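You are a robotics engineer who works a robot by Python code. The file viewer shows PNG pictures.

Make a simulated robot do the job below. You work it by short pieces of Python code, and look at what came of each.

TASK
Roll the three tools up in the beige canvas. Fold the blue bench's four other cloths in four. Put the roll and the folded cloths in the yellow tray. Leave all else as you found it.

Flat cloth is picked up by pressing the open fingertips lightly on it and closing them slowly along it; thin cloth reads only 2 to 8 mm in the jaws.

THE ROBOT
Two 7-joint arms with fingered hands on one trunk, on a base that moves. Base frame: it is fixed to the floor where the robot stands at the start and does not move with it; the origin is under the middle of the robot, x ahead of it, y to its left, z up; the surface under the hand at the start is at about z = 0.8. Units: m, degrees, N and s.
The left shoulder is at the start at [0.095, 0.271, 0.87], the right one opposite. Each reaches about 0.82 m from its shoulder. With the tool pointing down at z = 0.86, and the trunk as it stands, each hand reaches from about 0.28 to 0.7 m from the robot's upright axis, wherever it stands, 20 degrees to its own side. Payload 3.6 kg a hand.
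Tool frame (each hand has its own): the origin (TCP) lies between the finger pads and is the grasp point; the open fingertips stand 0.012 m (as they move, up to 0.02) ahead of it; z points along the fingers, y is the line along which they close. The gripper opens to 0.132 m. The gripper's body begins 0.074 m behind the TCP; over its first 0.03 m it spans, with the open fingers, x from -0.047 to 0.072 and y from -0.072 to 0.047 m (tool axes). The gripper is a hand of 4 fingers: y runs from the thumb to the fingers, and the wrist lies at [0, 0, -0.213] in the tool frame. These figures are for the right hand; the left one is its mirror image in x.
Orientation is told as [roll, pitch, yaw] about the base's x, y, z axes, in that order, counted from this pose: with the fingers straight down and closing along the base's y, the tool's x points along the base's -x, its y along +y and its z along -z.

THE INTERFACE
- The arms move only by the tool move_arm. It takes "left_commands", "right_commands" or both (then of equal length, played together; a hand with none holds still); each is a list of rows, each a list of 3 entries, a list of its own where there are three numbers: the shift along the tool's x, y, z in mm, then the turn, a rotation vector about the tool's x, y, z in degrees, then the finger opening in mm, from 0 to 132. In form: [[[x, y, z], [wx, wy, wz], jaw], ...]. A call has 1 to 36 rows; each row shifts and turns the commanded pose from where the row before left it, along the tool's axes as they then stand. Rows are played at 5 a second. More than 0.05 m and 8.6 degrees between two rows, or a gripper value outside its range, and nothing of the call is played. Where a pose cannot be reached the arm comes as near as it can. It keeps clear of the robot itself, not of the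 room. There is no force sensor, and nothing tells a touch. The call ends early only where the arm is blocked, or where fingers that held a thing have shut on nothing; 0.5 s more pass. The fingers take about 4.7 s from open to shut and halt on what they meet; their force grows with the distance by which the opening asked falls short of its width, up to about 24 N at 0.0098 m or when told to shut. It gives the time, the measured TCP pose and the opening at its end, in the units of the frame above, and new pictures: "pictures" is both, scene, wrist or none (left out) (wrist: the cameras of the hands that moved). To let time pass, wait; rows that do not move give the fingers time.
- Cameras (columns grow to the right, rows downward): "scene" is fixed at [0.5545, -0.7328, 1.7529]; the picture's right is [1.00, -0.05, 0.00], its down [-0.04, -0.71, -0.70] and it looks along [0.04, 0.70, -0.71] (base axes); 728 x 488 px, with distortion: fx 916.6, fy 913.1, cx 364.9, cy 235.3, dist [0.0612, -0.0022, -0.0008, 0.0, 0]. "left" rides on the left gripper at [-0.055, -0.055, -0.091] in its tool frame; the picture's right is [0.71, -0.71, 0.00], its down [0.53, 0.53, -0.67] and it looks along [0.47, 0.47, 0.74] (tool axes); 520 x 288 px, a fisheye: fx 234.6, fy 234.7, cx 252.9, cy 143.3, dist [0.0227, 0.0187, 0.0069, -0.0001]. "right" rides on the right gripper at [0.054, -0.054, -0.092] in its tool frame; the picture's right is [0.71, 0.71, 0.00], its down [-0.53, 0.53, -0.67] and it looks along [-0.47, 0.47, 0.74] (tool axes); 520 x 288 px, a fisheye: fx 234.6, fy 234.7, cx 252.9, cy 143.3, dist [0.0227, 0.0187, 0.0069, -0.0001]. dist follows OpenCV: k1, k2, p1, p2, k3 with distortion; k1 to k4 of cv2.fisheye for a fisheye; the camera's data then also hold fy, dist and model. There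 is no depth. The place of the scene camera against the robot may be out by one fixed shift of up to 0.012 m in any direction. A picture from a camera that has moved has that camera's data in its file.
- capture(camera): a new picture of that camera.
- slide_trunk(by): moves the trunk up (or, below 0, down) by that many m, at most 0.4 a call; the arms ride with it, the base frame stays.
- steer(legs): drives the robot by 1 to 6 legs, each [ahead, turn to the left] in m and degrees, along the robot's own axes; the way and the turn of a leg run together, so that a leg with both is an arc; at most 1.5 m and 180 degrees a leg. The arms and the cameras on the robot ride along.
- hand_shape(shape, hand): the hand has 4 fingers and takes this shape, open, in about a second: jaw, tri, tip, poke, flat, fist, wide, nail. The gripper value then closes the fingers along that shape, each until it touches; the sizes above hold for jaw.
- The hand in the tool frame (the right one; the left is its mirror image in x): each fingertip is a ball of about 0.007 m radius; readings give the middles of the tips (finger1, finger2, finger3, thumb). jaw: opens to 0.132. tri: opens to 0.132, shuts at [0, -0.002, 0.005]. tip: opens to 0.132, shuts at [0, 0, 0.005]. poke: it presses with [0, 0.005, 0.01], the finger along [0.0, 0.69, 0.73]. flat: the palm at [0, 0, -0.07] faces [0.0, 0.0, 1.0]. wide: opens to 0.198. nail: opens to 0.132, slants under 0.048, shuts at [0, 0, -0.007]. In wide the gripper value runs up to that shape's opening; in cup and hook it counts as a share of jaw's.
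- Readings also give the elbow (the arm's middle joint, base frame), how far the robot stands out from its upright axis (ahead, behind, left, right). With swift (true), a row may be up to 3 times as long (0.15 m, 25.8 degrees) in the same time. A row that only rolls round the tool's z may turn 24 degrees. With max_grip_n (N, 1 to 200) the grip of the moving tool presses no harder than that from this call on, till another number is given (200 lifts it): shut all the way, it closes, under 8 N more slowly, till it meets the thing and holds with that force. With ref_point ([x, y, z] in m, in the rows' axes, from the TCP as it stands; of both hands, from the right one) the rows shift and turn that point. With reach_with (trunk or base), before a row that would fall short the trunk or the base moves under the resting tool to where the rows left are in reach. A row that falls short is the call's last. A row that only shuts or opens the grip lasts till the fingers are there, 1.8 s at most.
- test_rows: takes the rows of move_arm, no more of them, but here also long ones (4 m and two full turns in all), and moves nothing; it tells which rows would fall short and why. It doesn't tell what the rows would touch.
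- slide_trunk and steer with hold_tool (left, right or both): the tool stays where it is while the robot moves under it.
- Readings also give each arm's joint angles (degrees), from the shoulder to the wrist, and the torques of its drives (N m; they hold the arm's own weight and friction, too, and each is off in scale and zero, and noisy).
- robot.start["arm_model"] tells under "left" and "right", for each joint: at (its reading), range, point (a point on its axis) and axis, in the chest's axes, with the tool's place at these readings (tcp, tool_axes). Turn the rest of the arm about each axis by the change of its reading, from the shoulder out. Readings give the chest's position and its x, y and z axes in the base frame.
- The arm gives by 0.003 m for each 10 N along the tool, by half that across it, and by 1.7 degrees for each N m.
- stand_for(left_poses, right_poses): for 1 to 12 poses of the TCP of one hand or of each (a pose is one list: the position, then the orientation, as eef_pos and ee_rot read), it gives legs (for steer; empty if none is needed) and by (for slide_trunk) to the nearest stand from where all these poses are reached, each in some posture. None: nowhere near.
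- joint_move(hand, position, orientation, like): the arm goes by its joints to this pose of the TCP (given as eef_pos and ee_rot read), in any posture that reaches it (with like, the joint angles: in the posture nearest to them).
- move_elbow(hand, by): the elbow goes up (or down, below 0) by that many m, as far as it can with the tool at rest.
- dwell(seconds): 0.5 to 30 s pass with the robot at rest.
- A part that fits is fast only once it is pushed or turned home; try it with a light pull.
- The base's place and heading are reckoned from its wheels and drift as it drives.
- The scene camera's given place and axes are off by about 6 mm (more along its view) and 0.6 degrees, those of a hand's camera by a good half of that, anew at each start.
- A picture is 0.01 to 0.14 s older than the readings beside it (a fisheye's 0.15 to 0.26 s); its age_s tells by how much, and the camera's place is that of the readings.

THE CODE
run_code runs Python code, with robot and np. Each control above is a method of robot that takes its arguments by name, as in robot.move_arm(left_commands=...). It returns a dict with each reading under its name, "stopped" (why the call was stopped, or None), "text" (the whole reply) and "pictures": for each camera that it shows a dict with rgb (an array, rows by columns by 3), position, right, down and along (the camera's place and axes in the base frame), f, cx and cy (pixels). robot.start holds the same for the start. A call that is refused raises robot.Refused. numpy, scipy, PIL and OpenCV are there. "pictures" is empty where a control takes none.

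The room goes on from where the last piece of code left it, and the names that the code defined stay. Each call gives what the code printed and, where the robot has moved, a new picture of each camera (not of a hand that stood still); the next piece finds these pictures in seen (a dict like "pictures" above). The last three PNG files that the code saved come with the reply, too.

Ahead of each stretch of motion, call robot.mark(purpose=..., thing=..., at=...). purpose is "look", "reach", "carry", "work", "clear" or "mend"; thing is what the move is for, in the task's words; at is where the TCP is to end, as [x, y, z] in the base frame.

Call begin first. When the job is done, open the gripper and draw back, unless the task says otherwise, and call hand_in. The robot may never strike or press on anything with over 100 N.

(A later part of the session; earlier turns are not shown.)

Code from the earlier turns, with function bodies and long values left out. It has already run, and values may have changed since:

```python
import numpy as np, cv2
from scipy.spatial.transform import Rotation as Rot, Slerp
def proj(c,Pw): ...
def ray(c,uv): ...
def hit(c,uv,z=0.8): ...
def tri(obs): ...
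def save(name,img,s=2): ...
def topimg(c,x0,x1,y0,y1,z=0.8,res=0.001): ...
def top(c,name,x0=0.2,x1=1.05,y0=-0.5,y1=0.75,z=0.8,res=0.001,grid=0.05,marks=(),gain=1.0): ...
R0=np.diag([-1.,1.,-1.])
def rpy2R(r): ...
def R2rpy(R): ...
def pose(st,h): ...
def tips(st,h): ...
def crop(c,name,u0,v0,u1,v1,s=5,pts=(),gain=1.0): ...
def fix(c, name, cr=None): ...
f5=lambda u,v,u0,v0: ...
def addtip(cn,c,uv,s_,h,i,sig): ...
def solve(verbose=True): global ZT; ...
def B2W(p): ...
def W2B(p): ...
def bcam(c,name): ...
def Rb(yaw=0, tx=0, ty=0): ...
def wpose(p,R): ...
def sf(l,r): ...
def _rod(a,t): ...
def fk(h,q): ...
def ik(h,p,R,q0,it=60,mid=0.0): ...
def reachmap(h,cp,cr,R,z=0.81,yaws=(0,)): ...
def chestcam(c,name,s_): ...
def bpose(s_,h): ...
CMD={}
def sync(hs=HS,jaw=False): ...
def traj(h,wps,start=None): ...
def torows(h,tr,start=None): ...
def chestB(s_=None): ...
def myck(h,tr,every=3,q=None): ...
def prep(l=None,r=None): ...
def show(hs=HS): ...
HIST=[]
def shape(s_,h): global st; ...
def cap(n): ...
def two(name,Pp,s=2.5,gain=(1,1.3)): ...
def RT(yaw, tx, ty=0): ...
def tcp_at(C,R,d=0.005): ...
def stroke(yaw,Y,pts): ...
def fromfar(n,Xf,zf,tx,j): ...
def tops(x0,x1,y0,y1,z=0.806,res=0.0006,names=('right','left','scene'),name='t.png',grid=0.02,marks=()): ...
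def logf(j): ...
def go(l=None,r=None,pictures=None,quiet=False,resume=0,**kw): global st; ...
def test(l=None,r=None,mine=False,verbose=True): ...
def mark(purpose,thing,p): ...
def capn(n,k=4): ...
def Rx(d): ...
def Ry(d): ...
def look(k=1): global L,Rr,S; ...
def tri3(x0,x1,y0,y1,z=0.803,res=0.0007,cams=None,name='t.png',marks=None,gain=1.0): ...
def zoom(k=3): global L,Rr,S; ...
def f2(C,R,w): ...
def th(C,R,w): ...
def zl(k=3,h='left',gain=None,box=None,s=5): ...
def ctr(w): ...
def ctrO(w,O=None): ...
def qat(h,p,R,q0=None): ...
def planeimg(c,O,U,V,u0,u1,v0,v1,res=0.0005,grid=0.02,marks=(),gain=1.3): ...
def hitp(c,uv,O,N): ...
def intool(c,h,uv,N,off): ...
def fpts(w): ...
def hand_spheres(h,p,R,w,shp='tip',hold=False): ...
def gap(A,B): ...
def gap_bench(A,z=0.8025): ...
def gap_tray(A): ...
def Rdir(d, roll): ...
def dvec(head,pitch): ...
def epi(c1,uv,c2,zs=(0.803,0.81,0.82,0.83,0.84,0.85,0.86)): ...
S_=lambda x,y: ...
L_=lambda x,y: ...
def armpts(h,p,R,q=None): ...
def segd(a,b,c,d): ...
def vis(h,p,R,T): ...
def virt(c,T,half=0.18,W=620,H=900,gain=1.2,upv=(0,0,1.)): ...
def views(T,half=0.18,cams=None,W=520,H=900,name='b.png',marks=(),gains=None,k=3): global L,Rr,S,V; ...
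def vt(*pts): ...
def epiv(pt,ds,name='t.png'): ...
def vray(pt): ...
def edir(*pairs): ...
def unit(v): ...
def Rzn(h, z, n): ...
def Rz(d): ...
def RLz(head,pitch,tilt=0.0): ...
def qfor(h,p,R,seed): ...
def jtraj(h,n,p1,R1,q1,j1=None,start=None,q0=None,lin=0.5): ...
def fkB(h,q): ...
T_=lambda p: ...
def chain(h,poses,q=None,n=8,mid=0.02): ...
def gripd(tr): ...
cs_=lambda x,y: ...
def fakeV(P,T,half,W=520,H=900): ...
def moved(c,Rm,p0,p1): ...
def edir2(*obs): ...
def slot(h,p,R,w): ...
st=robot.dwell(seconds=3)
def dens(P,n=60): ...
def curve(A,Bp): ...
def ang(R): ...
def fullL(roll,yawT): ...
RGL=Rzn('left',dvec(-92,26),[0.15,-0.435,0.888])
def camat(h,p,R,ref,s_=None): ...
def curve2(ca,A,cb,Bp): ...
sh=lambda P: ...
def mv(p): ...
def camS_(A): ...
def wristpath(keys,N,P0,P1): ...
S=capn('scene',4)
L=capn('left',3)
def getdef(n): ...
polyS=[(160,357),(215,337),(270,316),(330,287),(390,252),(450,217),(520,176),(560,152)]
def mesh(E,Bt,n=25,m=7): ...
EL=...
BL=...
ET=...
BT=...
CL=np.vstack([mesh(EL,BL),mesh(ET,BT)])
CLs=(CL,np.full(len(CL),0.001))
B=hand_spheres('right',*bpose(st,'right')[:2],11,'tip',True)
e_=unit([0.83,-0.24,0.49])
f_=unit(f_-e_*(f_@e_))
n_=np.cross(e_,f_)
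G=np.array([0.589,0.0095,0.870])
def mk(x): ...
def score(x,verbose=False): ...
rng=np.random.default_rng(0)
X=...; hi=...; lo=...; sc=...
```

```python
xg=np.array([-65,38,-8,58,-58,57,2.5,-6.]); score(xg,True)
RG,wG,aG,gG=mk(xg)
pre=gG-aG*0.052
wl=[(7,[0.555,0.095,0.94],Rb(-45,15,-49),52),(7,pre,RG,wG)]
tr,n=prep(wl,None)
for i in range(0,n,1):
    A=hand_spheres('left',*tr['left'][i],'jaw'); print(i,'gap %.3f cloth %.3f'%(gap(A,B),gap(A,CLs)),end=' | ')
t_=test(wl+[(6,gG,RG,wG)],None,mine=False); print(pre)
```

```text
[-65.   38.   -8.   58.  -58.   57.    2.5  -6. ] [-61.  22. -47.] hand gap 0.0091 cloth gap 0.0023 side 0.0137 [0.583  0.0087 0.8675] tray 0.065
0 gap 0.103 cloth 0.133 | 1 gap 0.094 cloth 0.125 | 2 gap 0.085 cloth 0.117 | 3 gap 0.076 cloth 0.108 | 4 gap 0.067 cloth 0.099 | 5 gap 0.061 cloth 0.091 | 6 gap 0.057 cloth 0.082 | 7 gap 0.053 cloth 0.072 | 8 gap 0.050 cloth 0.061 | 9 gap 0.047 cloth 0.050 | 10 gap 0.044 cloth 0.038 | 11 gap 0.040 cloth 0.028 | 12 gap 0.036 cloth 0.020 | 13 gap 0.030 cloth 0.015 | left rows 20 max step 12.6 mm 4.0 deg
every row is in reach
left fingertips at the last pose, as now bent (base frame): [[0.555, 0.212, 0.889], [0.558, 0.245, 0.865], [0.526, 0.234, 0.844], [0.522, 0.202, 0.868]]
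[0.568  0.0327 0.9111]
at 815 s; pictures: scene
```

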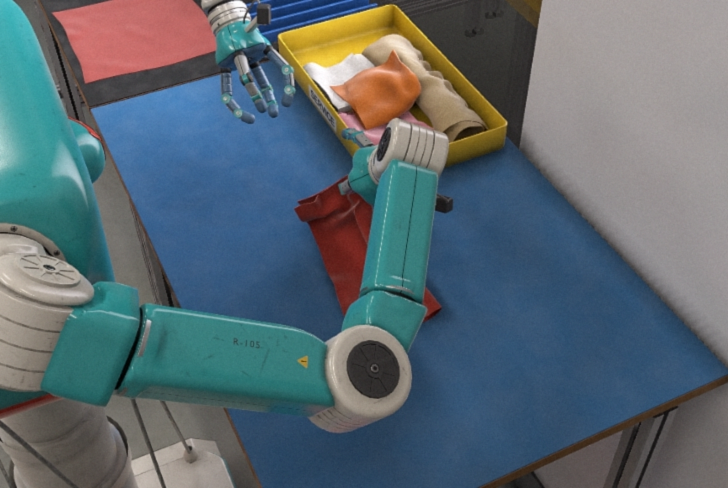

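```python
mark('reach','red cloth',gG); go(l=wl)
views((0.585,0.01,0.88),0.075,W=620,H=620,name='c.png',k=5,marks=EL+ET[:4])
```

```text
t 817.7
left p [0.5685 0.0326 0.9139] err mm [ 0.5 -0.1  2.8] deg [-0.  -0.2 -0.3] w 0.0568 jaw q [ 78.  57. -88. 124.  43. -27. 139.] tau [12.96, 3.42, 5.3, -0.14, -0.1, 0.47, 0.06]
at 818 s; pictures: scene, left, c.png
```

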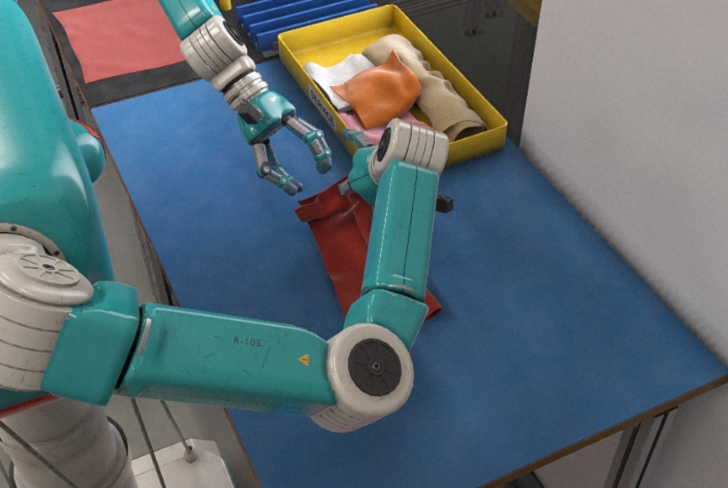

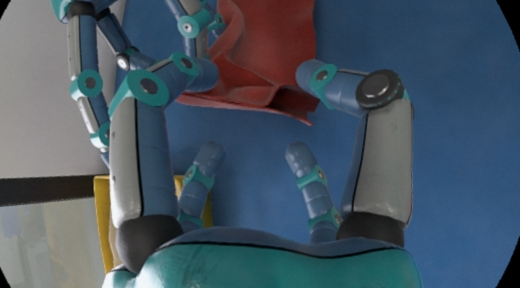

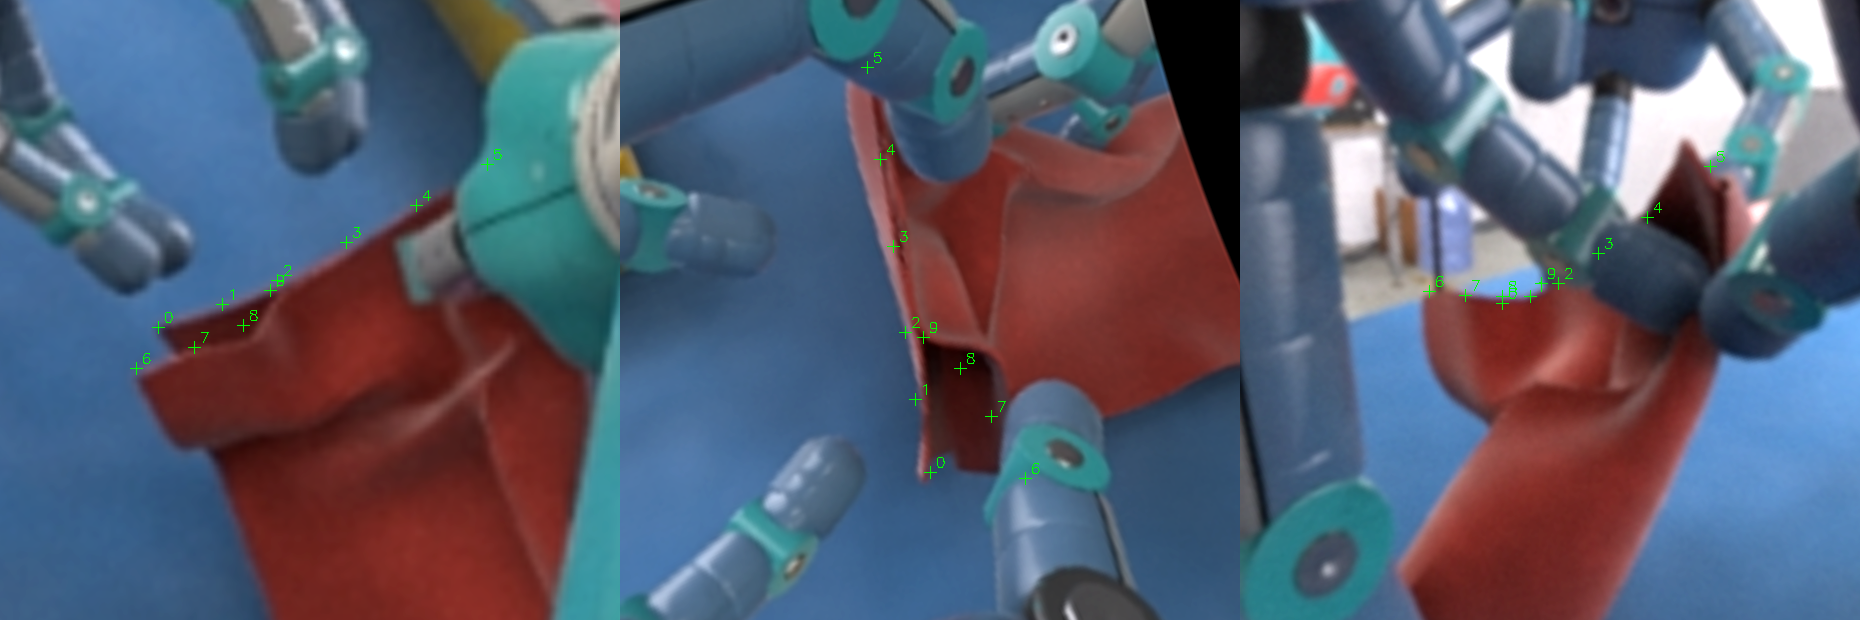

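```python
g1=gG+[0,0,-0.0025]
wl=[(7,g1,RG,wG)]
t_=test(wl,None,verbose=False); assert 'every row is in reach' in t_
go(l=wl)
g2=gG+0.011*e_-0.001*n_
for s in np.linspace(0,1,5):
    A=hand_spheres('left',gG*(1-s)+g2*s,RG,wG*(1-s),'jaw'); print('gap %.4f'%gap(A,B))
views((0.585,0.01,0.875),0.07,W=620,H=620,name='c.png',k=5,marks=[g2+RG[:,2]*0.003])
```

```text
t 819.5
left p [0.5837 0.0082 0.8671] err mm [ 0.7 -0.4  2.1] deg [-0.1 -0.1 -0.3] w 0.0568 jaw q [ 72.  49. -88. 116.  38. -26. 138.] tau [12.91, 3.14, 5.64, 0.56, -0.25, 0.4, 0.08]
gap 0.0091
gap 0.0115
gap 0.0144
gap 0.0170
gap 0.0195
at 820 s; pictures: scene, left, c.png
```

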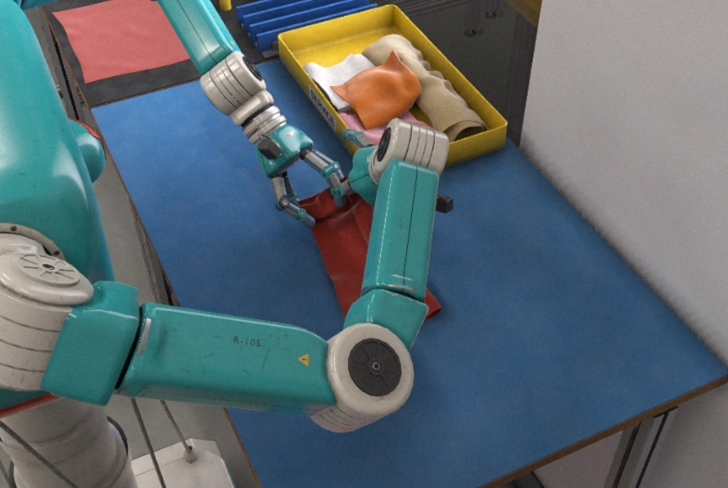

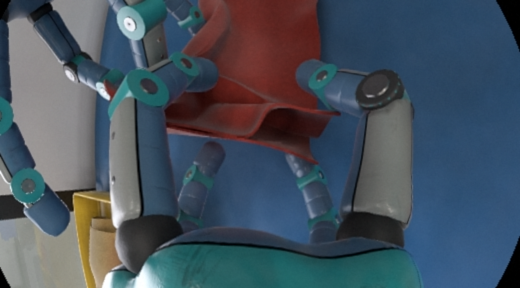

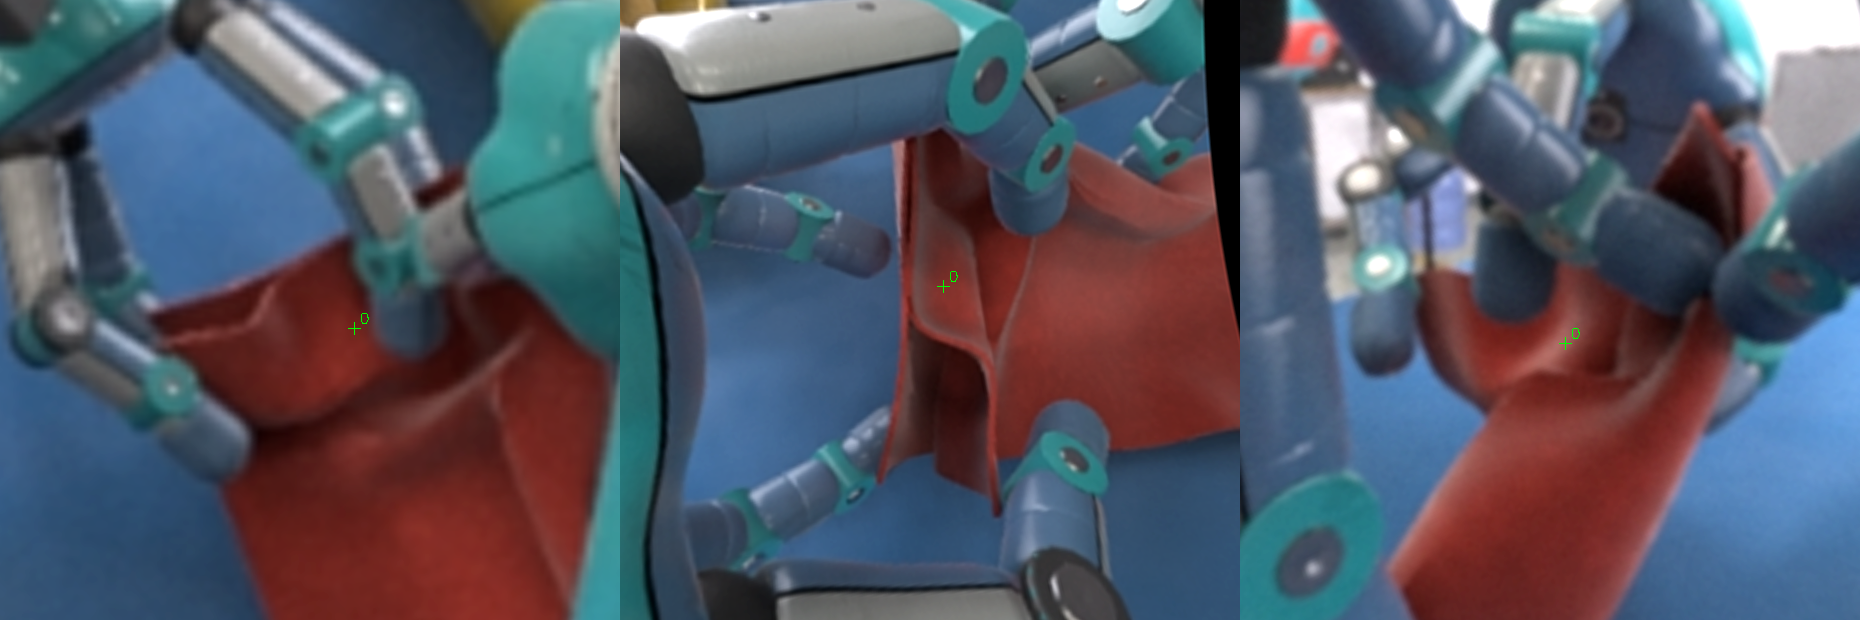

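```python
dz=np.array([0,0,-0.0025])
ga=gG+0.011*e_-0.001*n_; gb=gG+0.014*e_-0.002*n_
print(gap(hand_spheres('left',ga,RG,30,'jaw'),B),gap(hand_spheres('left',gb,RG,0,'jaw'),B))
wl=[(6,ga+dz,RG,30),(7,gb+dz,RG,0)]
t_=test(wl,None,verbose=False); assert 'every row is in reach' in t_
mark('reach','red cloth',gb); go(l=wl,max_grip_n=15); go(l=[(3,None,None,0)],max_grip_n=24)
views((0.585,0.01,0.875),0.07,W=620,H=620,name='c.png',k=5)
```

```text
0.008998125632876355 0.01730107122178267
t 822.6
left p [0.5953 0.0069 0.8738] err mm [-0.2 -0.2  2.3] deg [-0.1 -0.1 -0.3] w 0.0213 jaw q [ 76.  49. -90. 114.  41. -24. 138.] tau [13.5, 3.4, 5.7, 0.21, -0.2, 0.41, 0.1]
t 823.4
left p [0.5953 0.0069 0.8738] err mm [-0.2 -0.2  2.3] deg [-0.1 -0.1 -0.3] w 0.0207 jaw q [ 76.  49. -90. 114.  41. -24. 138.] tau [13.45, 3.24, 5.81, 0.15, -0.21, 0.4, 0.08]
at 823 s; pictures: scene, left, c.png
```

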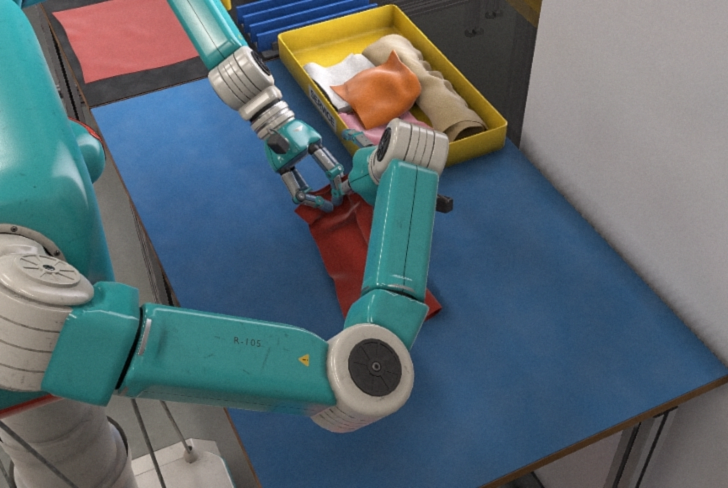

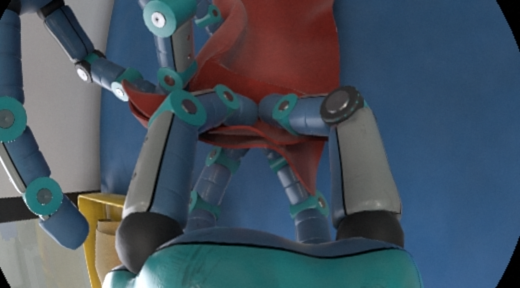

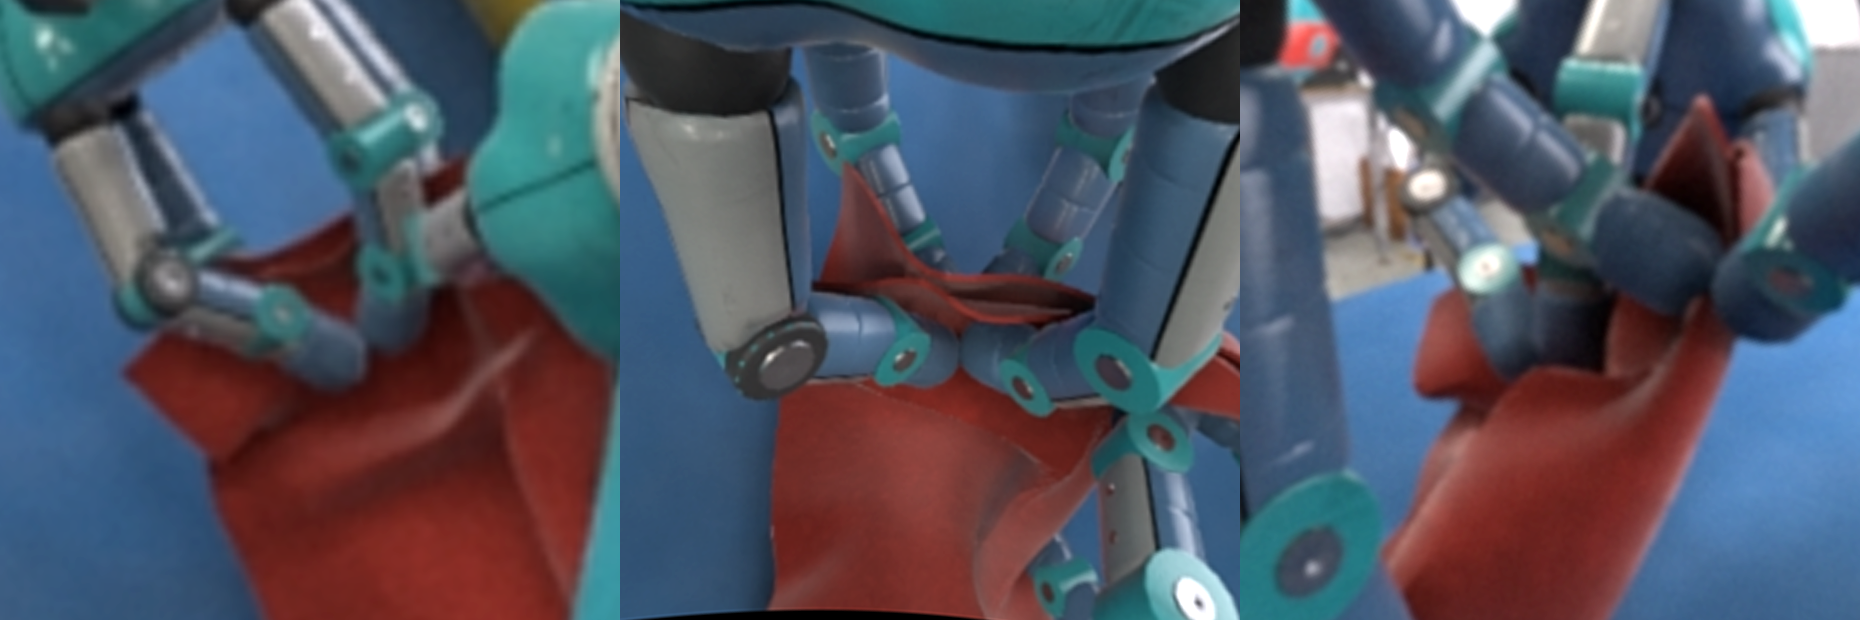

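```python
p,R=bpose(st,'left')[:2]; T=W2B(tips(st,'left')); print(np.round((T-p)@R*1e3,1))
print(st['text'][:1500])
for o in HIST[-60:]:
    if o['left_gripper_width']<0.025: 
        p_,R_=bpose(o,'left')[:2]; print(o['t'],o['left_gripper_width'],np.round((W2B(tips(o,'left'))-p_)@R_*1e3).astype(int).tolist())
```

```text
[[ -8.5  -0.4   0.5]
 [  0.5   8.9   1. ]
 [  6.5   0.3  -0.1]
 [ -0.  -10.9   1.2]]
t: 823.4
left_eef_pos: [0.5494, 0.2294, 0.8738]
left_ee_rot: [-5.6, -51.9, -36.1]
left_gripper_width: 0.0207
left_shape: jaw
left_fingertips: [[-0.0085, -0.0004, 0.0005], [0.0005, 0.0089, 0.001], [0.0065, 0.0003, -0.0001], [0.0, -0.0109, 0.0012]]
left_joint angles: [75.6, 49.0, -89.9, 114.1, 40.7, -24.0, 137.9]
left_joint torques: [13.45, 3.24, 5.81, 0.15, -0.21, 0.4, 0.08]
left_elbow: [0.2692, 0.5649, 1.1081]
right_eef_pos: [0.5946, 0.2265, 0.8999]
right_ee_rot: [1.8, -39.8, 109.5]
right_gripper_width: 0.0114
right_shape: tip
right_fingertips: [[0.075, 0.0001, 0.0036], [-0.0002, 0.0052, 0.0008], [-0.0749, 0.0003, 0.0034], [0.0004, -0.0078, 0.0028]]
right_joint angles: [58.3, 28.5, -44.8, 88.1, 82.2, -72.0, -121.5]
right_joint torques: [14.86, 3.41, 5.02, 3.07, 0.19, 0.36, -0.12]
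right_elbow: [0.567, -0.1709, 1.001]
left joints allow a turn about the tool's z of: [360.0, -110.0]
trunk travel left (down, up): [-0.405, 0.27]
robot x, y, heading: [0.1399, 0.0501, 22.3]
stands out: [0.57, 0.26, 0.5, 0.44]
chest position: [0.1464, 0.0475, 1.1281]
chest axes: [[0.9245, 0.3794, -0.0368], [-0.3797, 0.9251, 0.0], [0.0341, 0.014, 0.9993]]
620.4 0.0 [[-8, 1, 7], [0, 6, 7], [4, 0, 6], [0, -5, 7]]
622.7 0.0 [[-8, 1, 7], [0, 6, 7], [4, 0, 6], [0, -5, 7]]
628.1 0.0 [[-8, 1, 7], [0, 6, 7], [4, 0, 6], [0, -5, 7]]
634.2 0.0 [[-8, 1, 7], [0, 6, 7], [4, 0, 6], [0, -5, 7]]
639.2 0.0 [[-8, 1, 7], [0, 6, 7], [4, 0, 6], [0, -5, 7]]
660.4 0.0 [[-11, 0, 7], [0, 9, 9], [8, 0, 8], [0, -8, 7]]
661.0 0.0 [[-10, 0, 8], [0, 6, 9], [7, -1, 8], [0, -7, 6]]
664.1 0.0 [[-10, 0, 8], [0, 6, 9], [7, -1, 8], [0, -7, 6]]
668.8 0.0 [[-10, 0, 8], [0, 8, 8], [6, 0, 8], [0, -8, 7]]
673.7 0.0 [[-10, 0, 8], [0, 7, 8], [6, 1, 6], [0, -8, 7]]
679.0 0.0 [[-10, 0, 8], [0, 8, 9], [6, 1, 6], [0, -8, 7]]
682.8 0.0 [[-10, 0, 8], [0, 7, 9], [6, 1, 6], [0, -8, 7]]
687.2 0.0 [[-10, 0, 8], [0, 8, 8], [6, 1, 6], [0, -8, 7]]
689.6 0.0 [[-10, 0, 7], [0, 8, 8], [6, 1, 6], [0, -8, 7]]
693.2 0.0 [[-10, 0, 7], [-1, 7, 8], [6, 1, 6], [0, -8, 7]]
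735.8 0.0 [[-8, 0, 7], [1, 7, 10], [7, -1, 10], [0, -7, 7]]
741.8 0.0 [[-8, 0, 7], [1, 7, 9], [7, -1, 10], [0, -7, 7]]
744.7 0.0 [[-8, 0, 7], [1, 7, 9], [7, -1, 10], [0, -7, 7]]
750.5 0.0 [[-8, 0, 7], [1, 7, 9], [7, -1, 10], [0, -7, 7]]
754.7 0.0 [[-7, -1, 7], [1, 7, 10], [7, -1, 10], [0, -7, 7]]
765.2 0.0 [[-6, 1, 5], [0, 6, 10], [7, -1, 10], [0, -7, 7]]
769.5 0.0 [[-6, 1, 5], [0, 6, 10], [7, -1, 10], [0, -7, 7]]
770.9 0.0 [[-6, 1, 5], [0, 6, 10], [7, -1, 10], [0, -7, 7]]
773.2 0.0 [[-6, 1, 5], [0, 6, 10], [7, -1, 10], [0, -7, 7]]
780.9 0.0 [[-7, 0, 6], [0, 6, 10], [7, -1, 10], [0, -7, 7]]
784.1 0.0 [[-7, 0, 6], [0, 6, 10], [7, -1, 10], [0, -7, 7]]
791.5 0.0 [[-7, 0, 6], [0, 6, 10], [7, -1, 10], [0, -7, 7]]
793.3 0.0 [[-7, 0, 6], [0, 6, 10], [7, -1, 10], [0, -7, 7]]
797.2 0.0 [[-7, 0, 6], [0, 6, 10], [7, -1, 10], [0, -7, 7]]
822.6 0.0213 [[-8, 0, 1], [0, 9, 2], [7, 0, 0], [0, -11, 1]]
823.4 0.0207 [[-8, 0, 1], [1, 9, 1], [7, 0, 0], [0, -11, 1]]
at 823 s; pictures: none, as the robot has not moved
```

```python
for o in HIST:
    if 650<o['t']<706 and 'left_eef_pos' in o:
        p_,R_=bpose(o,'left')[:2]; pr_,Rr_=bpose(o,'right')[:2]
        print(o['t'],np.round(p_,3),ang(R_),'cam',np.round(R_@np.array([-1,-1,0])/2**.5,2),o['left_gripper_width'],np.round(o['left_joint angles']).astype(int),'| R',np.round(pr_,3),ang(Rr_),o['right_gripper_width'])
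print(ang(RGL), np.round(R0,2))
```

```text
650.5 [0.563 0.17  0.931] [-25.   5. -52.] cam [ 0.3  -0.57  0.77] 0.0429 [  75   79  -87  116  -40   32 -100] | R [0.642 0.016 0.815] [-274.    0.   -0.] 0.0136
651.2 [0.563 0.17  0.931] [-25.   5. -52.] cam [ 0.3  -0.57  0.77] 0.0429 [  75   79  -87  116  -40   32 -100] | R [0.642 0.015 0.816] [-274.    0.   -0.] 0.0121
654.3 [0.578 0.131 0.901] [-23.   5. -58.] cam [ 0.33 -0.48  0.81] 0.0429 [  67   70  -83  110  -36   29 -104] | R [0.617 0.018 0.899] [-296.    0.   40.] 0.0121
656.1 [0.598 0.078 0.867] [-38.  -2. -64.] cam [ 0.14 -0.44  0.89] 0.0431 [  60   55  -76   95  -34   37 -122] | R [0.617 0.018 0.9  ] [-296.    0.   40.] 0.0121
657.8 [0.588 0.031 0.854] [-38.  -2. -64.] cam [ 0.14 -0.44  0.89] 0.0418 [  62   49  -79   95  -37   30 -118] | R [0.617 0.018 0.9  ] [-296.    0.   40.] 0.0121
660.4 [0.588 0.032 0.853] [-38.  -2. -64.] cam [ 0.14 -0.44  0.89] 0.0 [  62   49  -79   95  -37   30 -119] | R [0.617 0.018 0.9  ] [-296.    0.   40.] 0.0121
661.0 [0.588 0.031 0.853] [-38.  -2. -64.] cam [ 0.14 -0.44  0.89] 0.0 [  62   49  -79   95  -37   30 -119] | R [0.617 0.018 0.9  ] [-296.    0.   40.] 0.0121
664.1 [0.588 0.032 0.853] [-38.  -2. -64.] cam [ 0.14 -0.44  0.89] 0.0 [  62   49  -79   95  -37   30 -119] | R [ 0.616 -0.023  0.949] [-296.    0.   40.] 0.0339
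668.8 [0.632 0.116 1.116] [45.  3. -9.] cam [1.   0.   0.05] 0.0 [ 139   45 -127   86  -30   65   -6] | R [ 0.736 -0.15   0.955] [ 5. 25.  8.] 0.0387
673.7 [0.757 0.369 1.107] [33.  3. -0.] cam [ 0.98 -0.21  0.06] 0.0 [ 114   48 -120   37  -47   90  -53] | R [ 0.736 -0.15   0.955] [ 5. 25.  8.] 0.0387
679.0 [0.758 0.203 0.944] [-315.    4.    8.] cam [ 1.   -0.    0.07] 0.0 [ 109   31 -123   55  -54   69  -12] | R [ 0.736 -0.15   0.955] [ 5. 25.  8.] 0.0387
682.8 [0.75  0.363 1.092] [33.  2.  0.] cam [ 0.98 -0.21  0.04] 0.0 [ 113   51 -115   43  -52   89  -49] | R [ 0.736 -0.15   0.955] [ 5. 25.  8.] 0.0387
687.2 [0.756 0.246 1.01 ] [ 43.   3. -10.] cam [ 1.   -0.03  0.06] 0.0 [ 108   46 -113   56  -45   73  -28] | R [ 0.736 -0.15   0.955] [ 5. 25.  8.] 0.0387
689.6 [0.768 0.178 0.941] [-310.    4.  -10.] cam [0.99 0.09 0.05] 0.0 [ 105   36 -116   54  -44   64  -17] | R [ 0.736 -0.151  0.955] [ 5. 25.  8.] 0.0387
693.2 [0.777 0.299 0.864] [-310.   11.  -38.] cam [0.98 0.12 0.13] 0.0 [ 78  49 -95  42 -28  62 -54] | R [ 0.736 -0.151  0.955] [ 5. 25.  8.] 0.0387
694.9 [0.782 0.302 0.864] [-298.   13.  -38.] cam [0.95 0.3  0.03] 0.0306 [ 78  50 -96  43 -27  59 -43] | R [ 0.736 -0.15   0.955] [ 5. 25.  8.] 0.0387
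697.9 [0.762 0.345 0.937] [-310.   13.  -16.] cam [0.97 0.12 0.2 ] 0.0502 [  98   60 -113   64  -46   55  -33] | R [ 0.736 -0.15   0.955] [ 5. 25.  8.] 0.0387
701.5 [0.792 0.267 0.845] [-315.    6.   -0.] cam [0.99 0.   0.11] 0.0933 [  92   33 -117   41  -54   61  -28] | R [ 0.736 -0.15   0.955] [ 5. 25.  8.] 0.0387
[-37.  -2. -64.] [[-1.  0.  0.]
 [ 0.  1.  0.]
 [ 0.  0. -1.]]
at 823 s; pictures: none, as the robot has not moved
```

```python
pr,Rq,_=CMD['right']; zr=Rq[:,2]
A=hand_spheres('left',*bpose(st,'left')[:2],4,'jaw')
wr=[(5,pr+[0.007,0,0],Rq,28),(6,pr+[0.012,0,0]-zr*0.05,Rq,32)]
tr,n=prep(None,wr)
for i in range(n):
    print('%.3f/%.3f'%(gap(A,hand_spheres('right',*tr['right'][i],'tip',True)),gap(A,hand_spheres('right',*tr['right'][i],'tip',False))),end=' ')
t_=test(None,wr,verbose=False); assert 'every row is in reach' in t_
mark('clear','red cloth',wr[-1][1]); go(r=wr)
views((0.6,-0.02,0.87),0.12,W=620,H=620,name='c.png',k=4)
```

```text
0.018/0.018 0.017/0.017 0.016/0.016 0.015/0.015 0.013/0.013 0.015/0.015 0.020/0.020 0.026/0.026 0.033/0.033 0.039/0.039 0.043/0.043 t 826.0
right p [ 0.6476 -0.0448  0.9385] err mm [ 0.6 -0.6  0.2] deg [-0.2  0.1  0.2] w 0.0317 tip q [  60.   33.  -41.   89.   87.  -76. -123.] tau [14.59, 4.55, 5.22, 2.8, 0.18, 0.3, -0.13]
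at 826 s; pictures: scene, right, c.png
```

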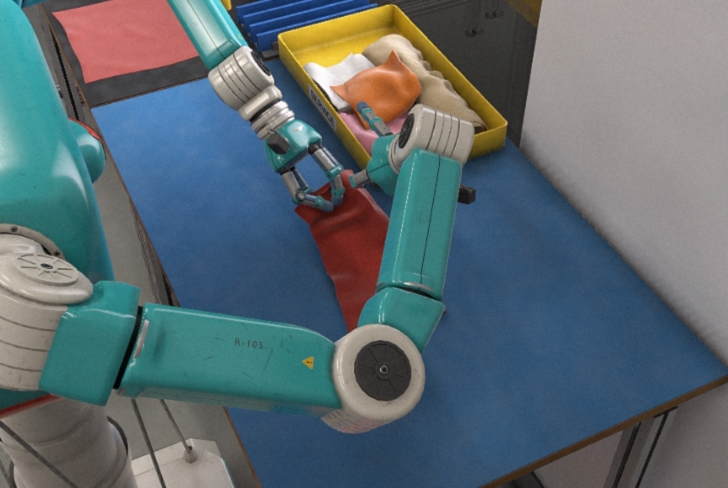

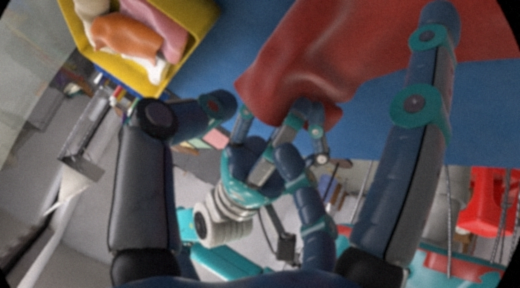

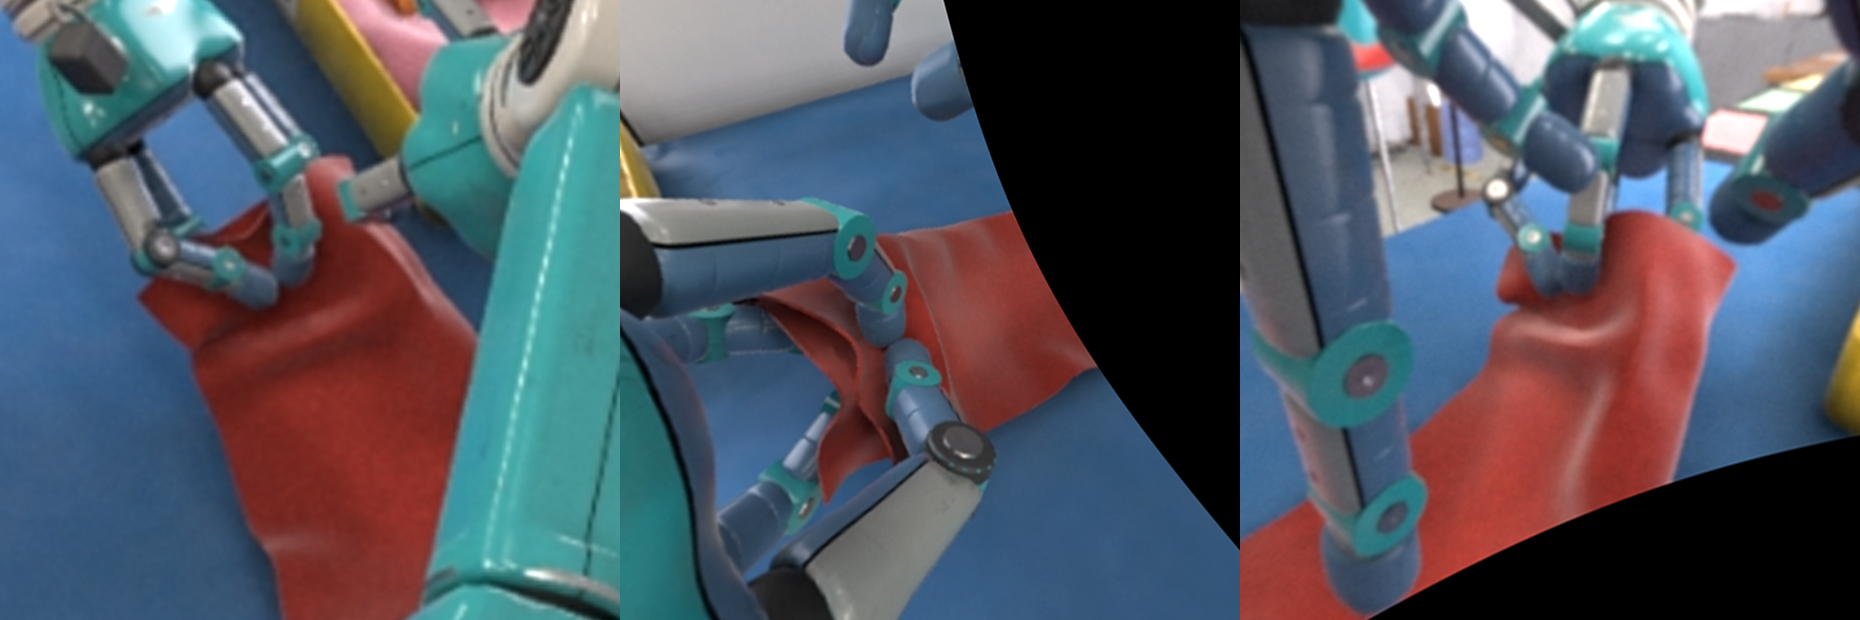

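```python
wl=[(7,[0.598,0.012,0.925],Rb(-55,15,-38),0),(9,[0.612,0.045,1.03],Rb(-48,7,-18),0),(9,[0.655,0.11,1.115],Rb(-45,3,-4),0)]
wr=[(7,[0.65,-0.125,0.975],Rb(68,8,32),34),(12,[0.61,-0.20,0.975],Rb(15,28,12),38),(6,None,None,None)]
tr,n=prep(wl,wr)
for i in range(0,n,2):
    A=hand_spheres('left',*tr['left'][i],'jaw'); B=hand_spheres('right',*tr['right'][i],'tip')
    print(i,'gap %.3f'%gap(A,B),end=' | ')
_=test(wl+[(12,[0.77,0.26,1.11],Rb(-45,3,0),0),(4,[0.77,0.245,1.07],Rb(-45,3,0),0),(14,[0.77,0.06,0.945],Rb(-45,4,-10),0),(14,[0.775,0.18,0.864],Rb(-45,11,-38),0)],None,mine=True)
_=test(wl,wr)
```

```text
0 gap 0.049 | 2 gap 0.068 | 4 gap 0.091 | 6 gap 0.098 | 8 gap 0.107 | 10 gap 0.123 | 12 gap 0.147 | 14 gap 0.163 | 16 gap 0.178 | 18 gap 0.193 | 20 gap 0.211 | 22 gap 0.228 | 24 gap 0.239 | left rows 69 max step 21.3 mm 2.6 deg
l 0 [0.596 0.008 0.876] [ 74.  49. -87. 114.  47. -27. 132.] elbow [0.46 0.42 1.1 ] 
l 3 [0.597 0.009 0.898] [ 74.  49. -80. 114.  62. -36. 123.] elbow [0.46 0.42 1.1 ] 
l 6 [0.598 0.012 0.925] [ 76.  48. -75. 113.  73. -45. 119.] elbow [0.46 0.42 1.12] 
l 9 [0.601 0.019 0.957] [ 81.  47. -71. 110.  82. -56. 119.] elbow [0.47 0.41 1.14] 
l 12 [0.606 0.031 0.995] [ 88.  47. -69. 106.  91. -66. 118.] elbow [0.48 0.39 1.17] 
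l 15 [0.612 0.045 1.03 ] [ 94.  46. -70. 100.  99. -75. 116.] elbow [0.48 0.38 1.2 ] 
l 18 [0.622 0.062 1.066] [101.  46. -72.  93. 105. -82. 113.] elbow [0.47 0.37 1.24] 
l 21 [0.637 0.084 1.1  ] [106.  45. -75.  85. 110. -88. 108.] elbow [0.47 0.36 1.26] 
l 24 [0.655 0.11  1.115] [110.  45. -79.  77. 112. -93. 102.] elbow [0.47 0.35 1.28] 
l 27 [0.684 0.149 1.115] [110.  46. -82.  71. 112. -94.  93.] elbow [0.46 0.35 1.28] 
l 30 [0.722 0.199 1.114] [109.  45. -84.  59. 110. -96.  82.] elbow [0.47 0.35 1.27] 
l 33 [0.756 0.242 1.112] [107.  41. -85.  43. 107. -98.  69.] elbow [0.48 0.33 1.26] 
l 36 [0.77 0.26 1.11] [ 107.   37.  -84.   32.  105. -100.   62.] elbow [0.48 0.32 1.25] 
l 39 [0.77  0.25  1.081] [104.  39. -83.  39. 104. -97.  66.] elbow [0.49 0.33 1.24] 
l 42 [0.77  0.227 1.051] [101.  38. -82.  43. 103. -93.  71.] elbow [0.49 0.33 1.22] 
l 45 [0.77  0.18  1.022] [ 99.  34. -81.  44. 102. -90.  75.] elbow [0.5  0.31 1.21] 
l 48 [0.77  0.125 0.994] [ 97.  27. -79.  42. 101. -87.  79.] elbow [0.5  0.28 1.19] 
l 51 [0.77  0.079 0.968] [ 95.  21. -76.  37.  99. -84.  80.] elbow [0.5  0.25 1.17] 
l 54 [0.77  0.06  0.945] [ 93.  18. -73.  36.  97. -81.  80.] elbow [0.5  0.24 1.15] 
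l 57 [0.771 0.072 0.924] [ 87.  24. -70.  45.  95. -76.  81.] elbow [0.5  0.28 1.13] 
l 60 [0.772 0.102 0.903] [ 80.  31. -65.  53.  95. -71.  78.] elbow [0.5  0.33 1.11] 
l 63 [0.773 0.138 0.884] [ 72.  36. -59.  56.  97. -67.  72.] elbow [0.48 0.37 1.08] 
l 66 [0.775 0.168 0.87 ] [ 66.  38. -53.  55.  99. -66.  64.] elbow [0.47 0.39 1.06] 
l 68 [0.775 0.18  0.864] [ 63.  38. -49.  54. 100. -66.  60.] elbow [0.46 0.39 1.04] 
every row is in reach
left fingertips at the last pose, as now bent (base frame): [[0.659, 0.454, 0.87], [0.657, 0.463, 0.863], [0.647, 0.458, 0.863], [0.647, 0.447, 0.869]]
left rows 25 max step 15.4 mm 2.6 deg
right rows 25 max step 15.5 mm 5.2 deg
every row is in reach
left fingertips at the last pose, as now bent (base frame): [[0.573, 0.344, 1.117], [0.57, 0.355, 1.116], [0.56, 0.349, 1.117], [0.562, 0.337, 1.116]]
right fingertips at the last pose, as now bent (base frame): [[0.572, -0.007, 0.933], [0.629, 0.063, 0.972], [0.706, 0.089, 1.029], [0.657, 0.028, 0.969]]
at 826 s; pictures: scene
```

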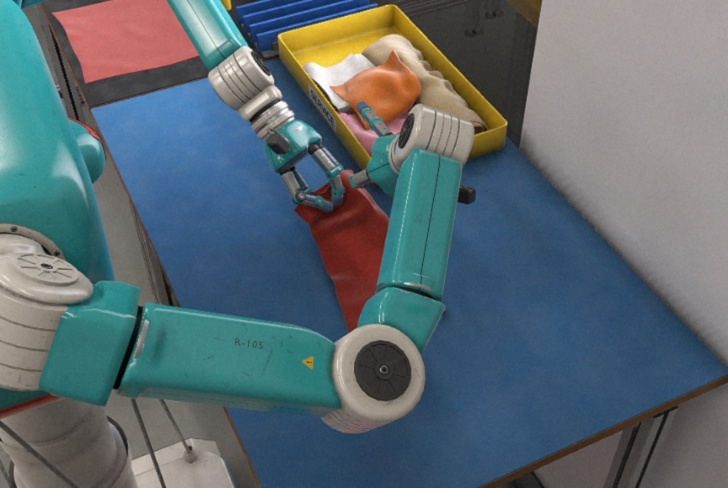

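```python
wl=[(7,[0.597,0.012,0.925],Rb(-55,15,-38),0),(9,[0.603,0.04,1.03],Rb(-48,7,-18),0),(8,[0.628,0.085,1.115],Rb(-45,3,-4),0)]
wr=[(7,[0.65,-0.125,0.975],Rb(68,8,32),34),(12,[0.61,-0.20,0.975],Rb(15,28,12),38),(5,None,None,None)]
t_=test(wl,wr,verbose=False); assert 'every row is in reach' in t_
mark('carry','red cloth',[0.77,0.245,1.07]); go(l=wl,r=wr)
views((0.63,0.085,1.0),0.19,W=560,H=820,name='c.png',k=4)
```

```text
t 831.3
left p [0.6274 0.0857 1.1173] err mm [-0.6  0.7  2.3] deg [-0.2  0.1 -0.1] w 0.0207 jaw q [121.  45. -94.  83. 123. -83. 103.] tau [15.01, 2.85, 5.08, -3.77, -0.06, 0.06, 0.07]
right p [ 0.6113 -0.2004  0.9749] err mm [ 1.3 -0.4 -0.1] deg [ 0.2 -0.3  0.1] w 0.0374 tip q [ 54.  54. -37. 126.  61. -91. -35.] tau [12.22, 5.81, 5.13, 1.33, -0.29, 0.22, -0.17]
at 833 s; pictures: scene, right, left, c.png
```

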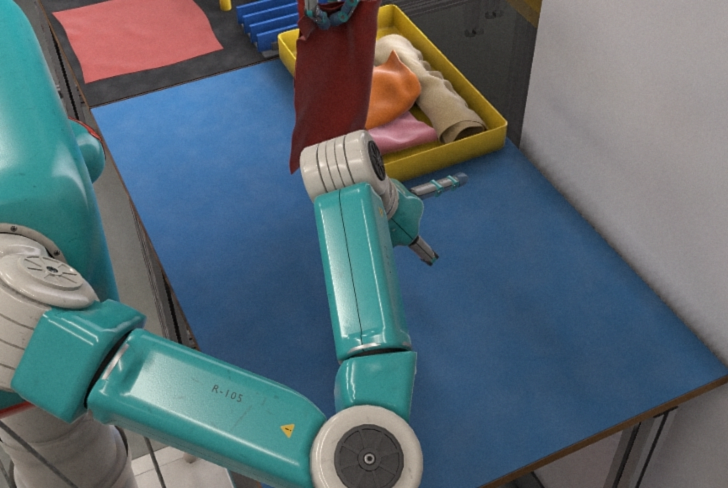

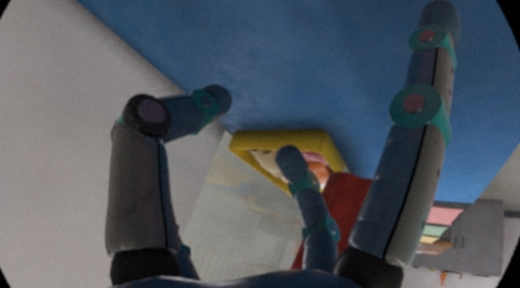

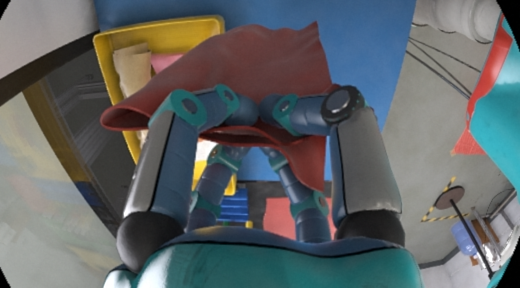

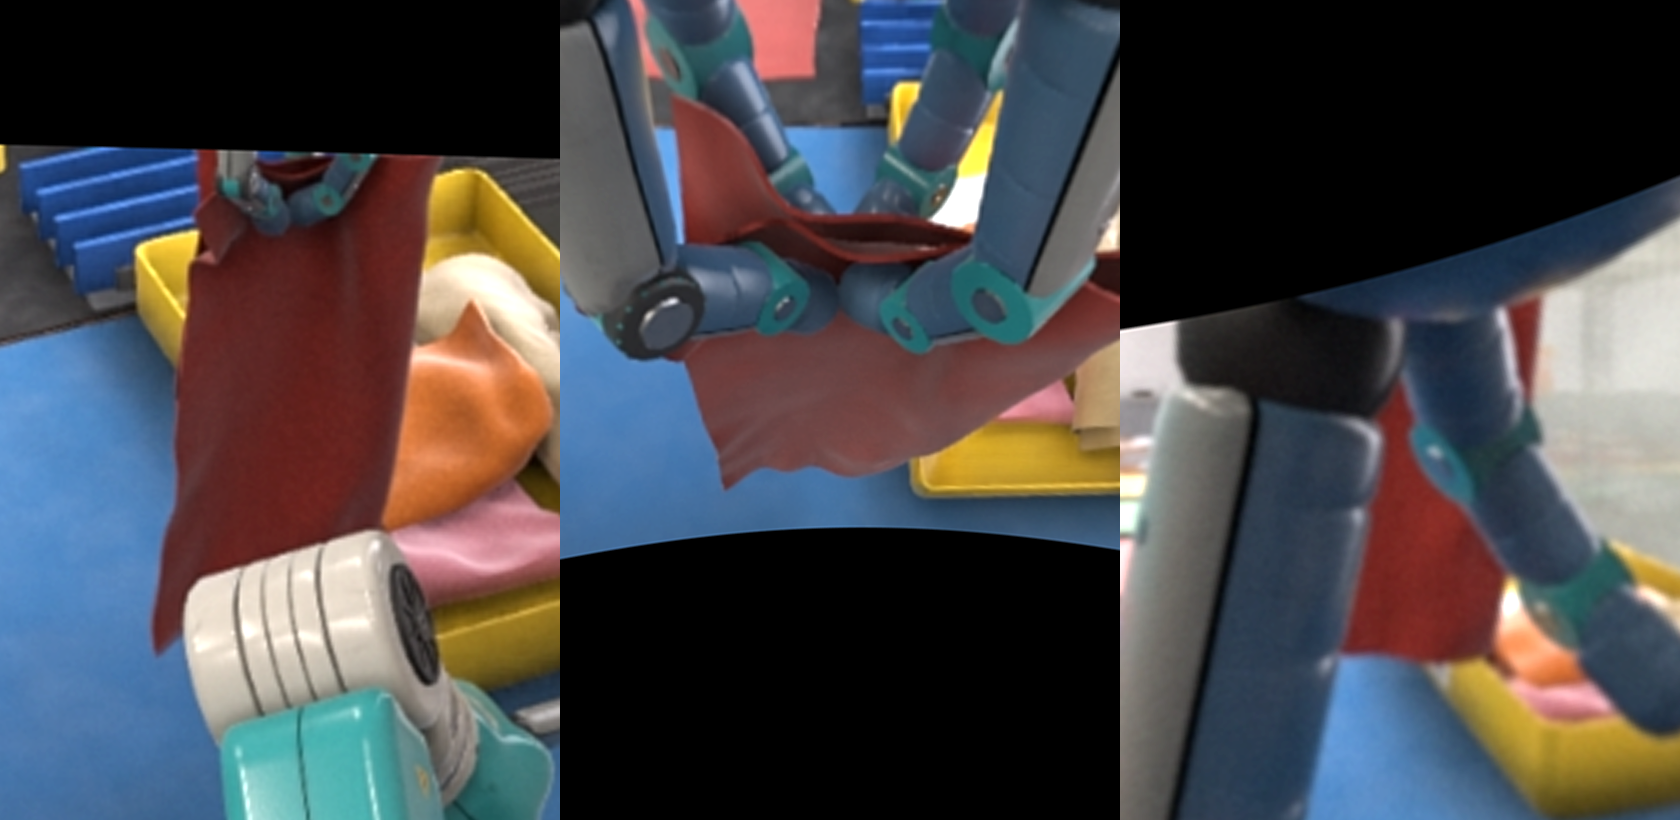

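```python
print('bottom near corner',vt((160,655),(727,490)))
print(curve([(1488,657),(1440,662),(1400,654),(1350,654)],[(727,490),(760,467),(820,468),(860,478),(900,467),(940,445),(980,420),(1060,382)]))
print(curve([(1490,650),(1500,600),(1510,540),(1525,440),(1535,350)],[(370,620),(385,520),(405,400),(420,280),(440,160)]))
print('top', np.round(bpose(st,'left')[0],3))
print(curve([(190,265),(178,390),(178,480),(165,560)],[(668,358),(688,365),(705,420),(718,455),(727,490)]))
tri3(0.66,0.94,0.03,0.47,z=0.82,res=0.0006,gain=1.1,cams=(S,L))
```

```text
bottom near corner (array([0.559 , 0.0621, 0.8921]), array([0.0004, 0.0004]))
(1488, 657) (array([0.6715, 0.0789, 0.882 ]), array([0.0002, 0.0002]))
(1440, 662) (array([0.6462, 0.0721, 0.8843]), array([0.0004, 0.0004]))
(1400, 654) (array([0.628 , 0.0758, 0.8883]), array([0.0002, 0.0002]))
(1350, 654) (array([0.6053, 0.078 , 0.8895]), array([0.0004, 0.0004]))
[[0.6715 0.0789 0.882 ]
 [0.6462 0.0721 0.8843]
 [0.628  0.0758 0.8883]
 [0.6053 0.078  0.8895]]
(1490, 650) (array([0.6594, 0.043 , 0.8988]), array([0.0001, 0.0001]))
(1500, 600) (array([0.6693, 0.0573, 0.9158]), array([0.0001, 0.0001]))
(1510, 540) (array([0.6784, 0.0686, 0.9401]), array([0.0001, 0.0001]))
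(1525, 440) (array([0.6878, 0.0749, 0.9857]), array([0.0001, 0.0001]))
(1535, 350) (array([0.6954, 0.0816, 1.028 ]), array([0., 0.]))
[[0.6594 0.043  0.8988]
 [0.6693 0.0573 0.9158]
 [0.6784 0.0686 0.9401]
 [0.6878 0.0749 0.9857]
 [0.6954 0.0816 1.028 ]]
top [0.627 0.086 1.117]
(190, 265) (array([0.5825, 0.0687, 1.1004]), array([0.0013, 0.0013]))
(178, 390) (array([0.5759, 0.0734, 1.0337]), array([0.0001, 0.0001]))
(178, 480) (array([0.5724, 0.0668, 0.9887]), array([0.0001, 0.0001]))
(165, 560) (array([0.5653, 0.0672, 0.9438]), array([0.0001, 0.0001]))
[[0.5825 0.0687 1.1004]
 [0.5759 0.0734 1.0337]
 [0.5724 0.0668 0.9887]
 [0.5653 0.0672 0.9438]]
at 833 s; pictures: t.png
```

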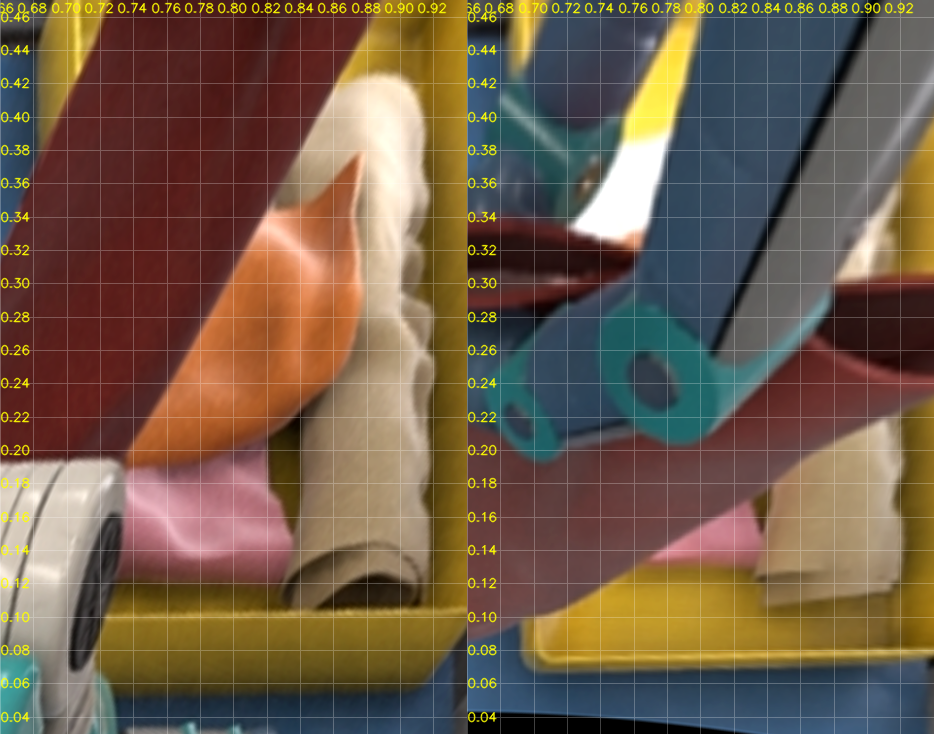

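```python
wl=[(9,[0.715,0.175,1.117],Rb(-45,6,-2),0),(8,[0.772,0.262,1.10],Rb(-45,8,0),0)]
t_=test(wl,None,verbose=False); assert 'every row is in reach' in t_
mark('carry','red cloth',wl[-1][1]); go(l=wl)
views((0.77,0.24,0.92),0.17,W=560,H=820,name='c.png',k=4)
```

```text
t 836.4
left p [0.7727 0.2613 1.1022] err mm [ 0.7 -0.7  2.2] deg [-0.1  0.2 -0.3] w 0.0207 jaw q [111.  44. -98.  46. 116. -88.  67.] tau [16.77, 2.79, 3.74, -3.34, -0.1, 0.04, 0.04]
at 839 s; pictures: scene, left, c.png
```

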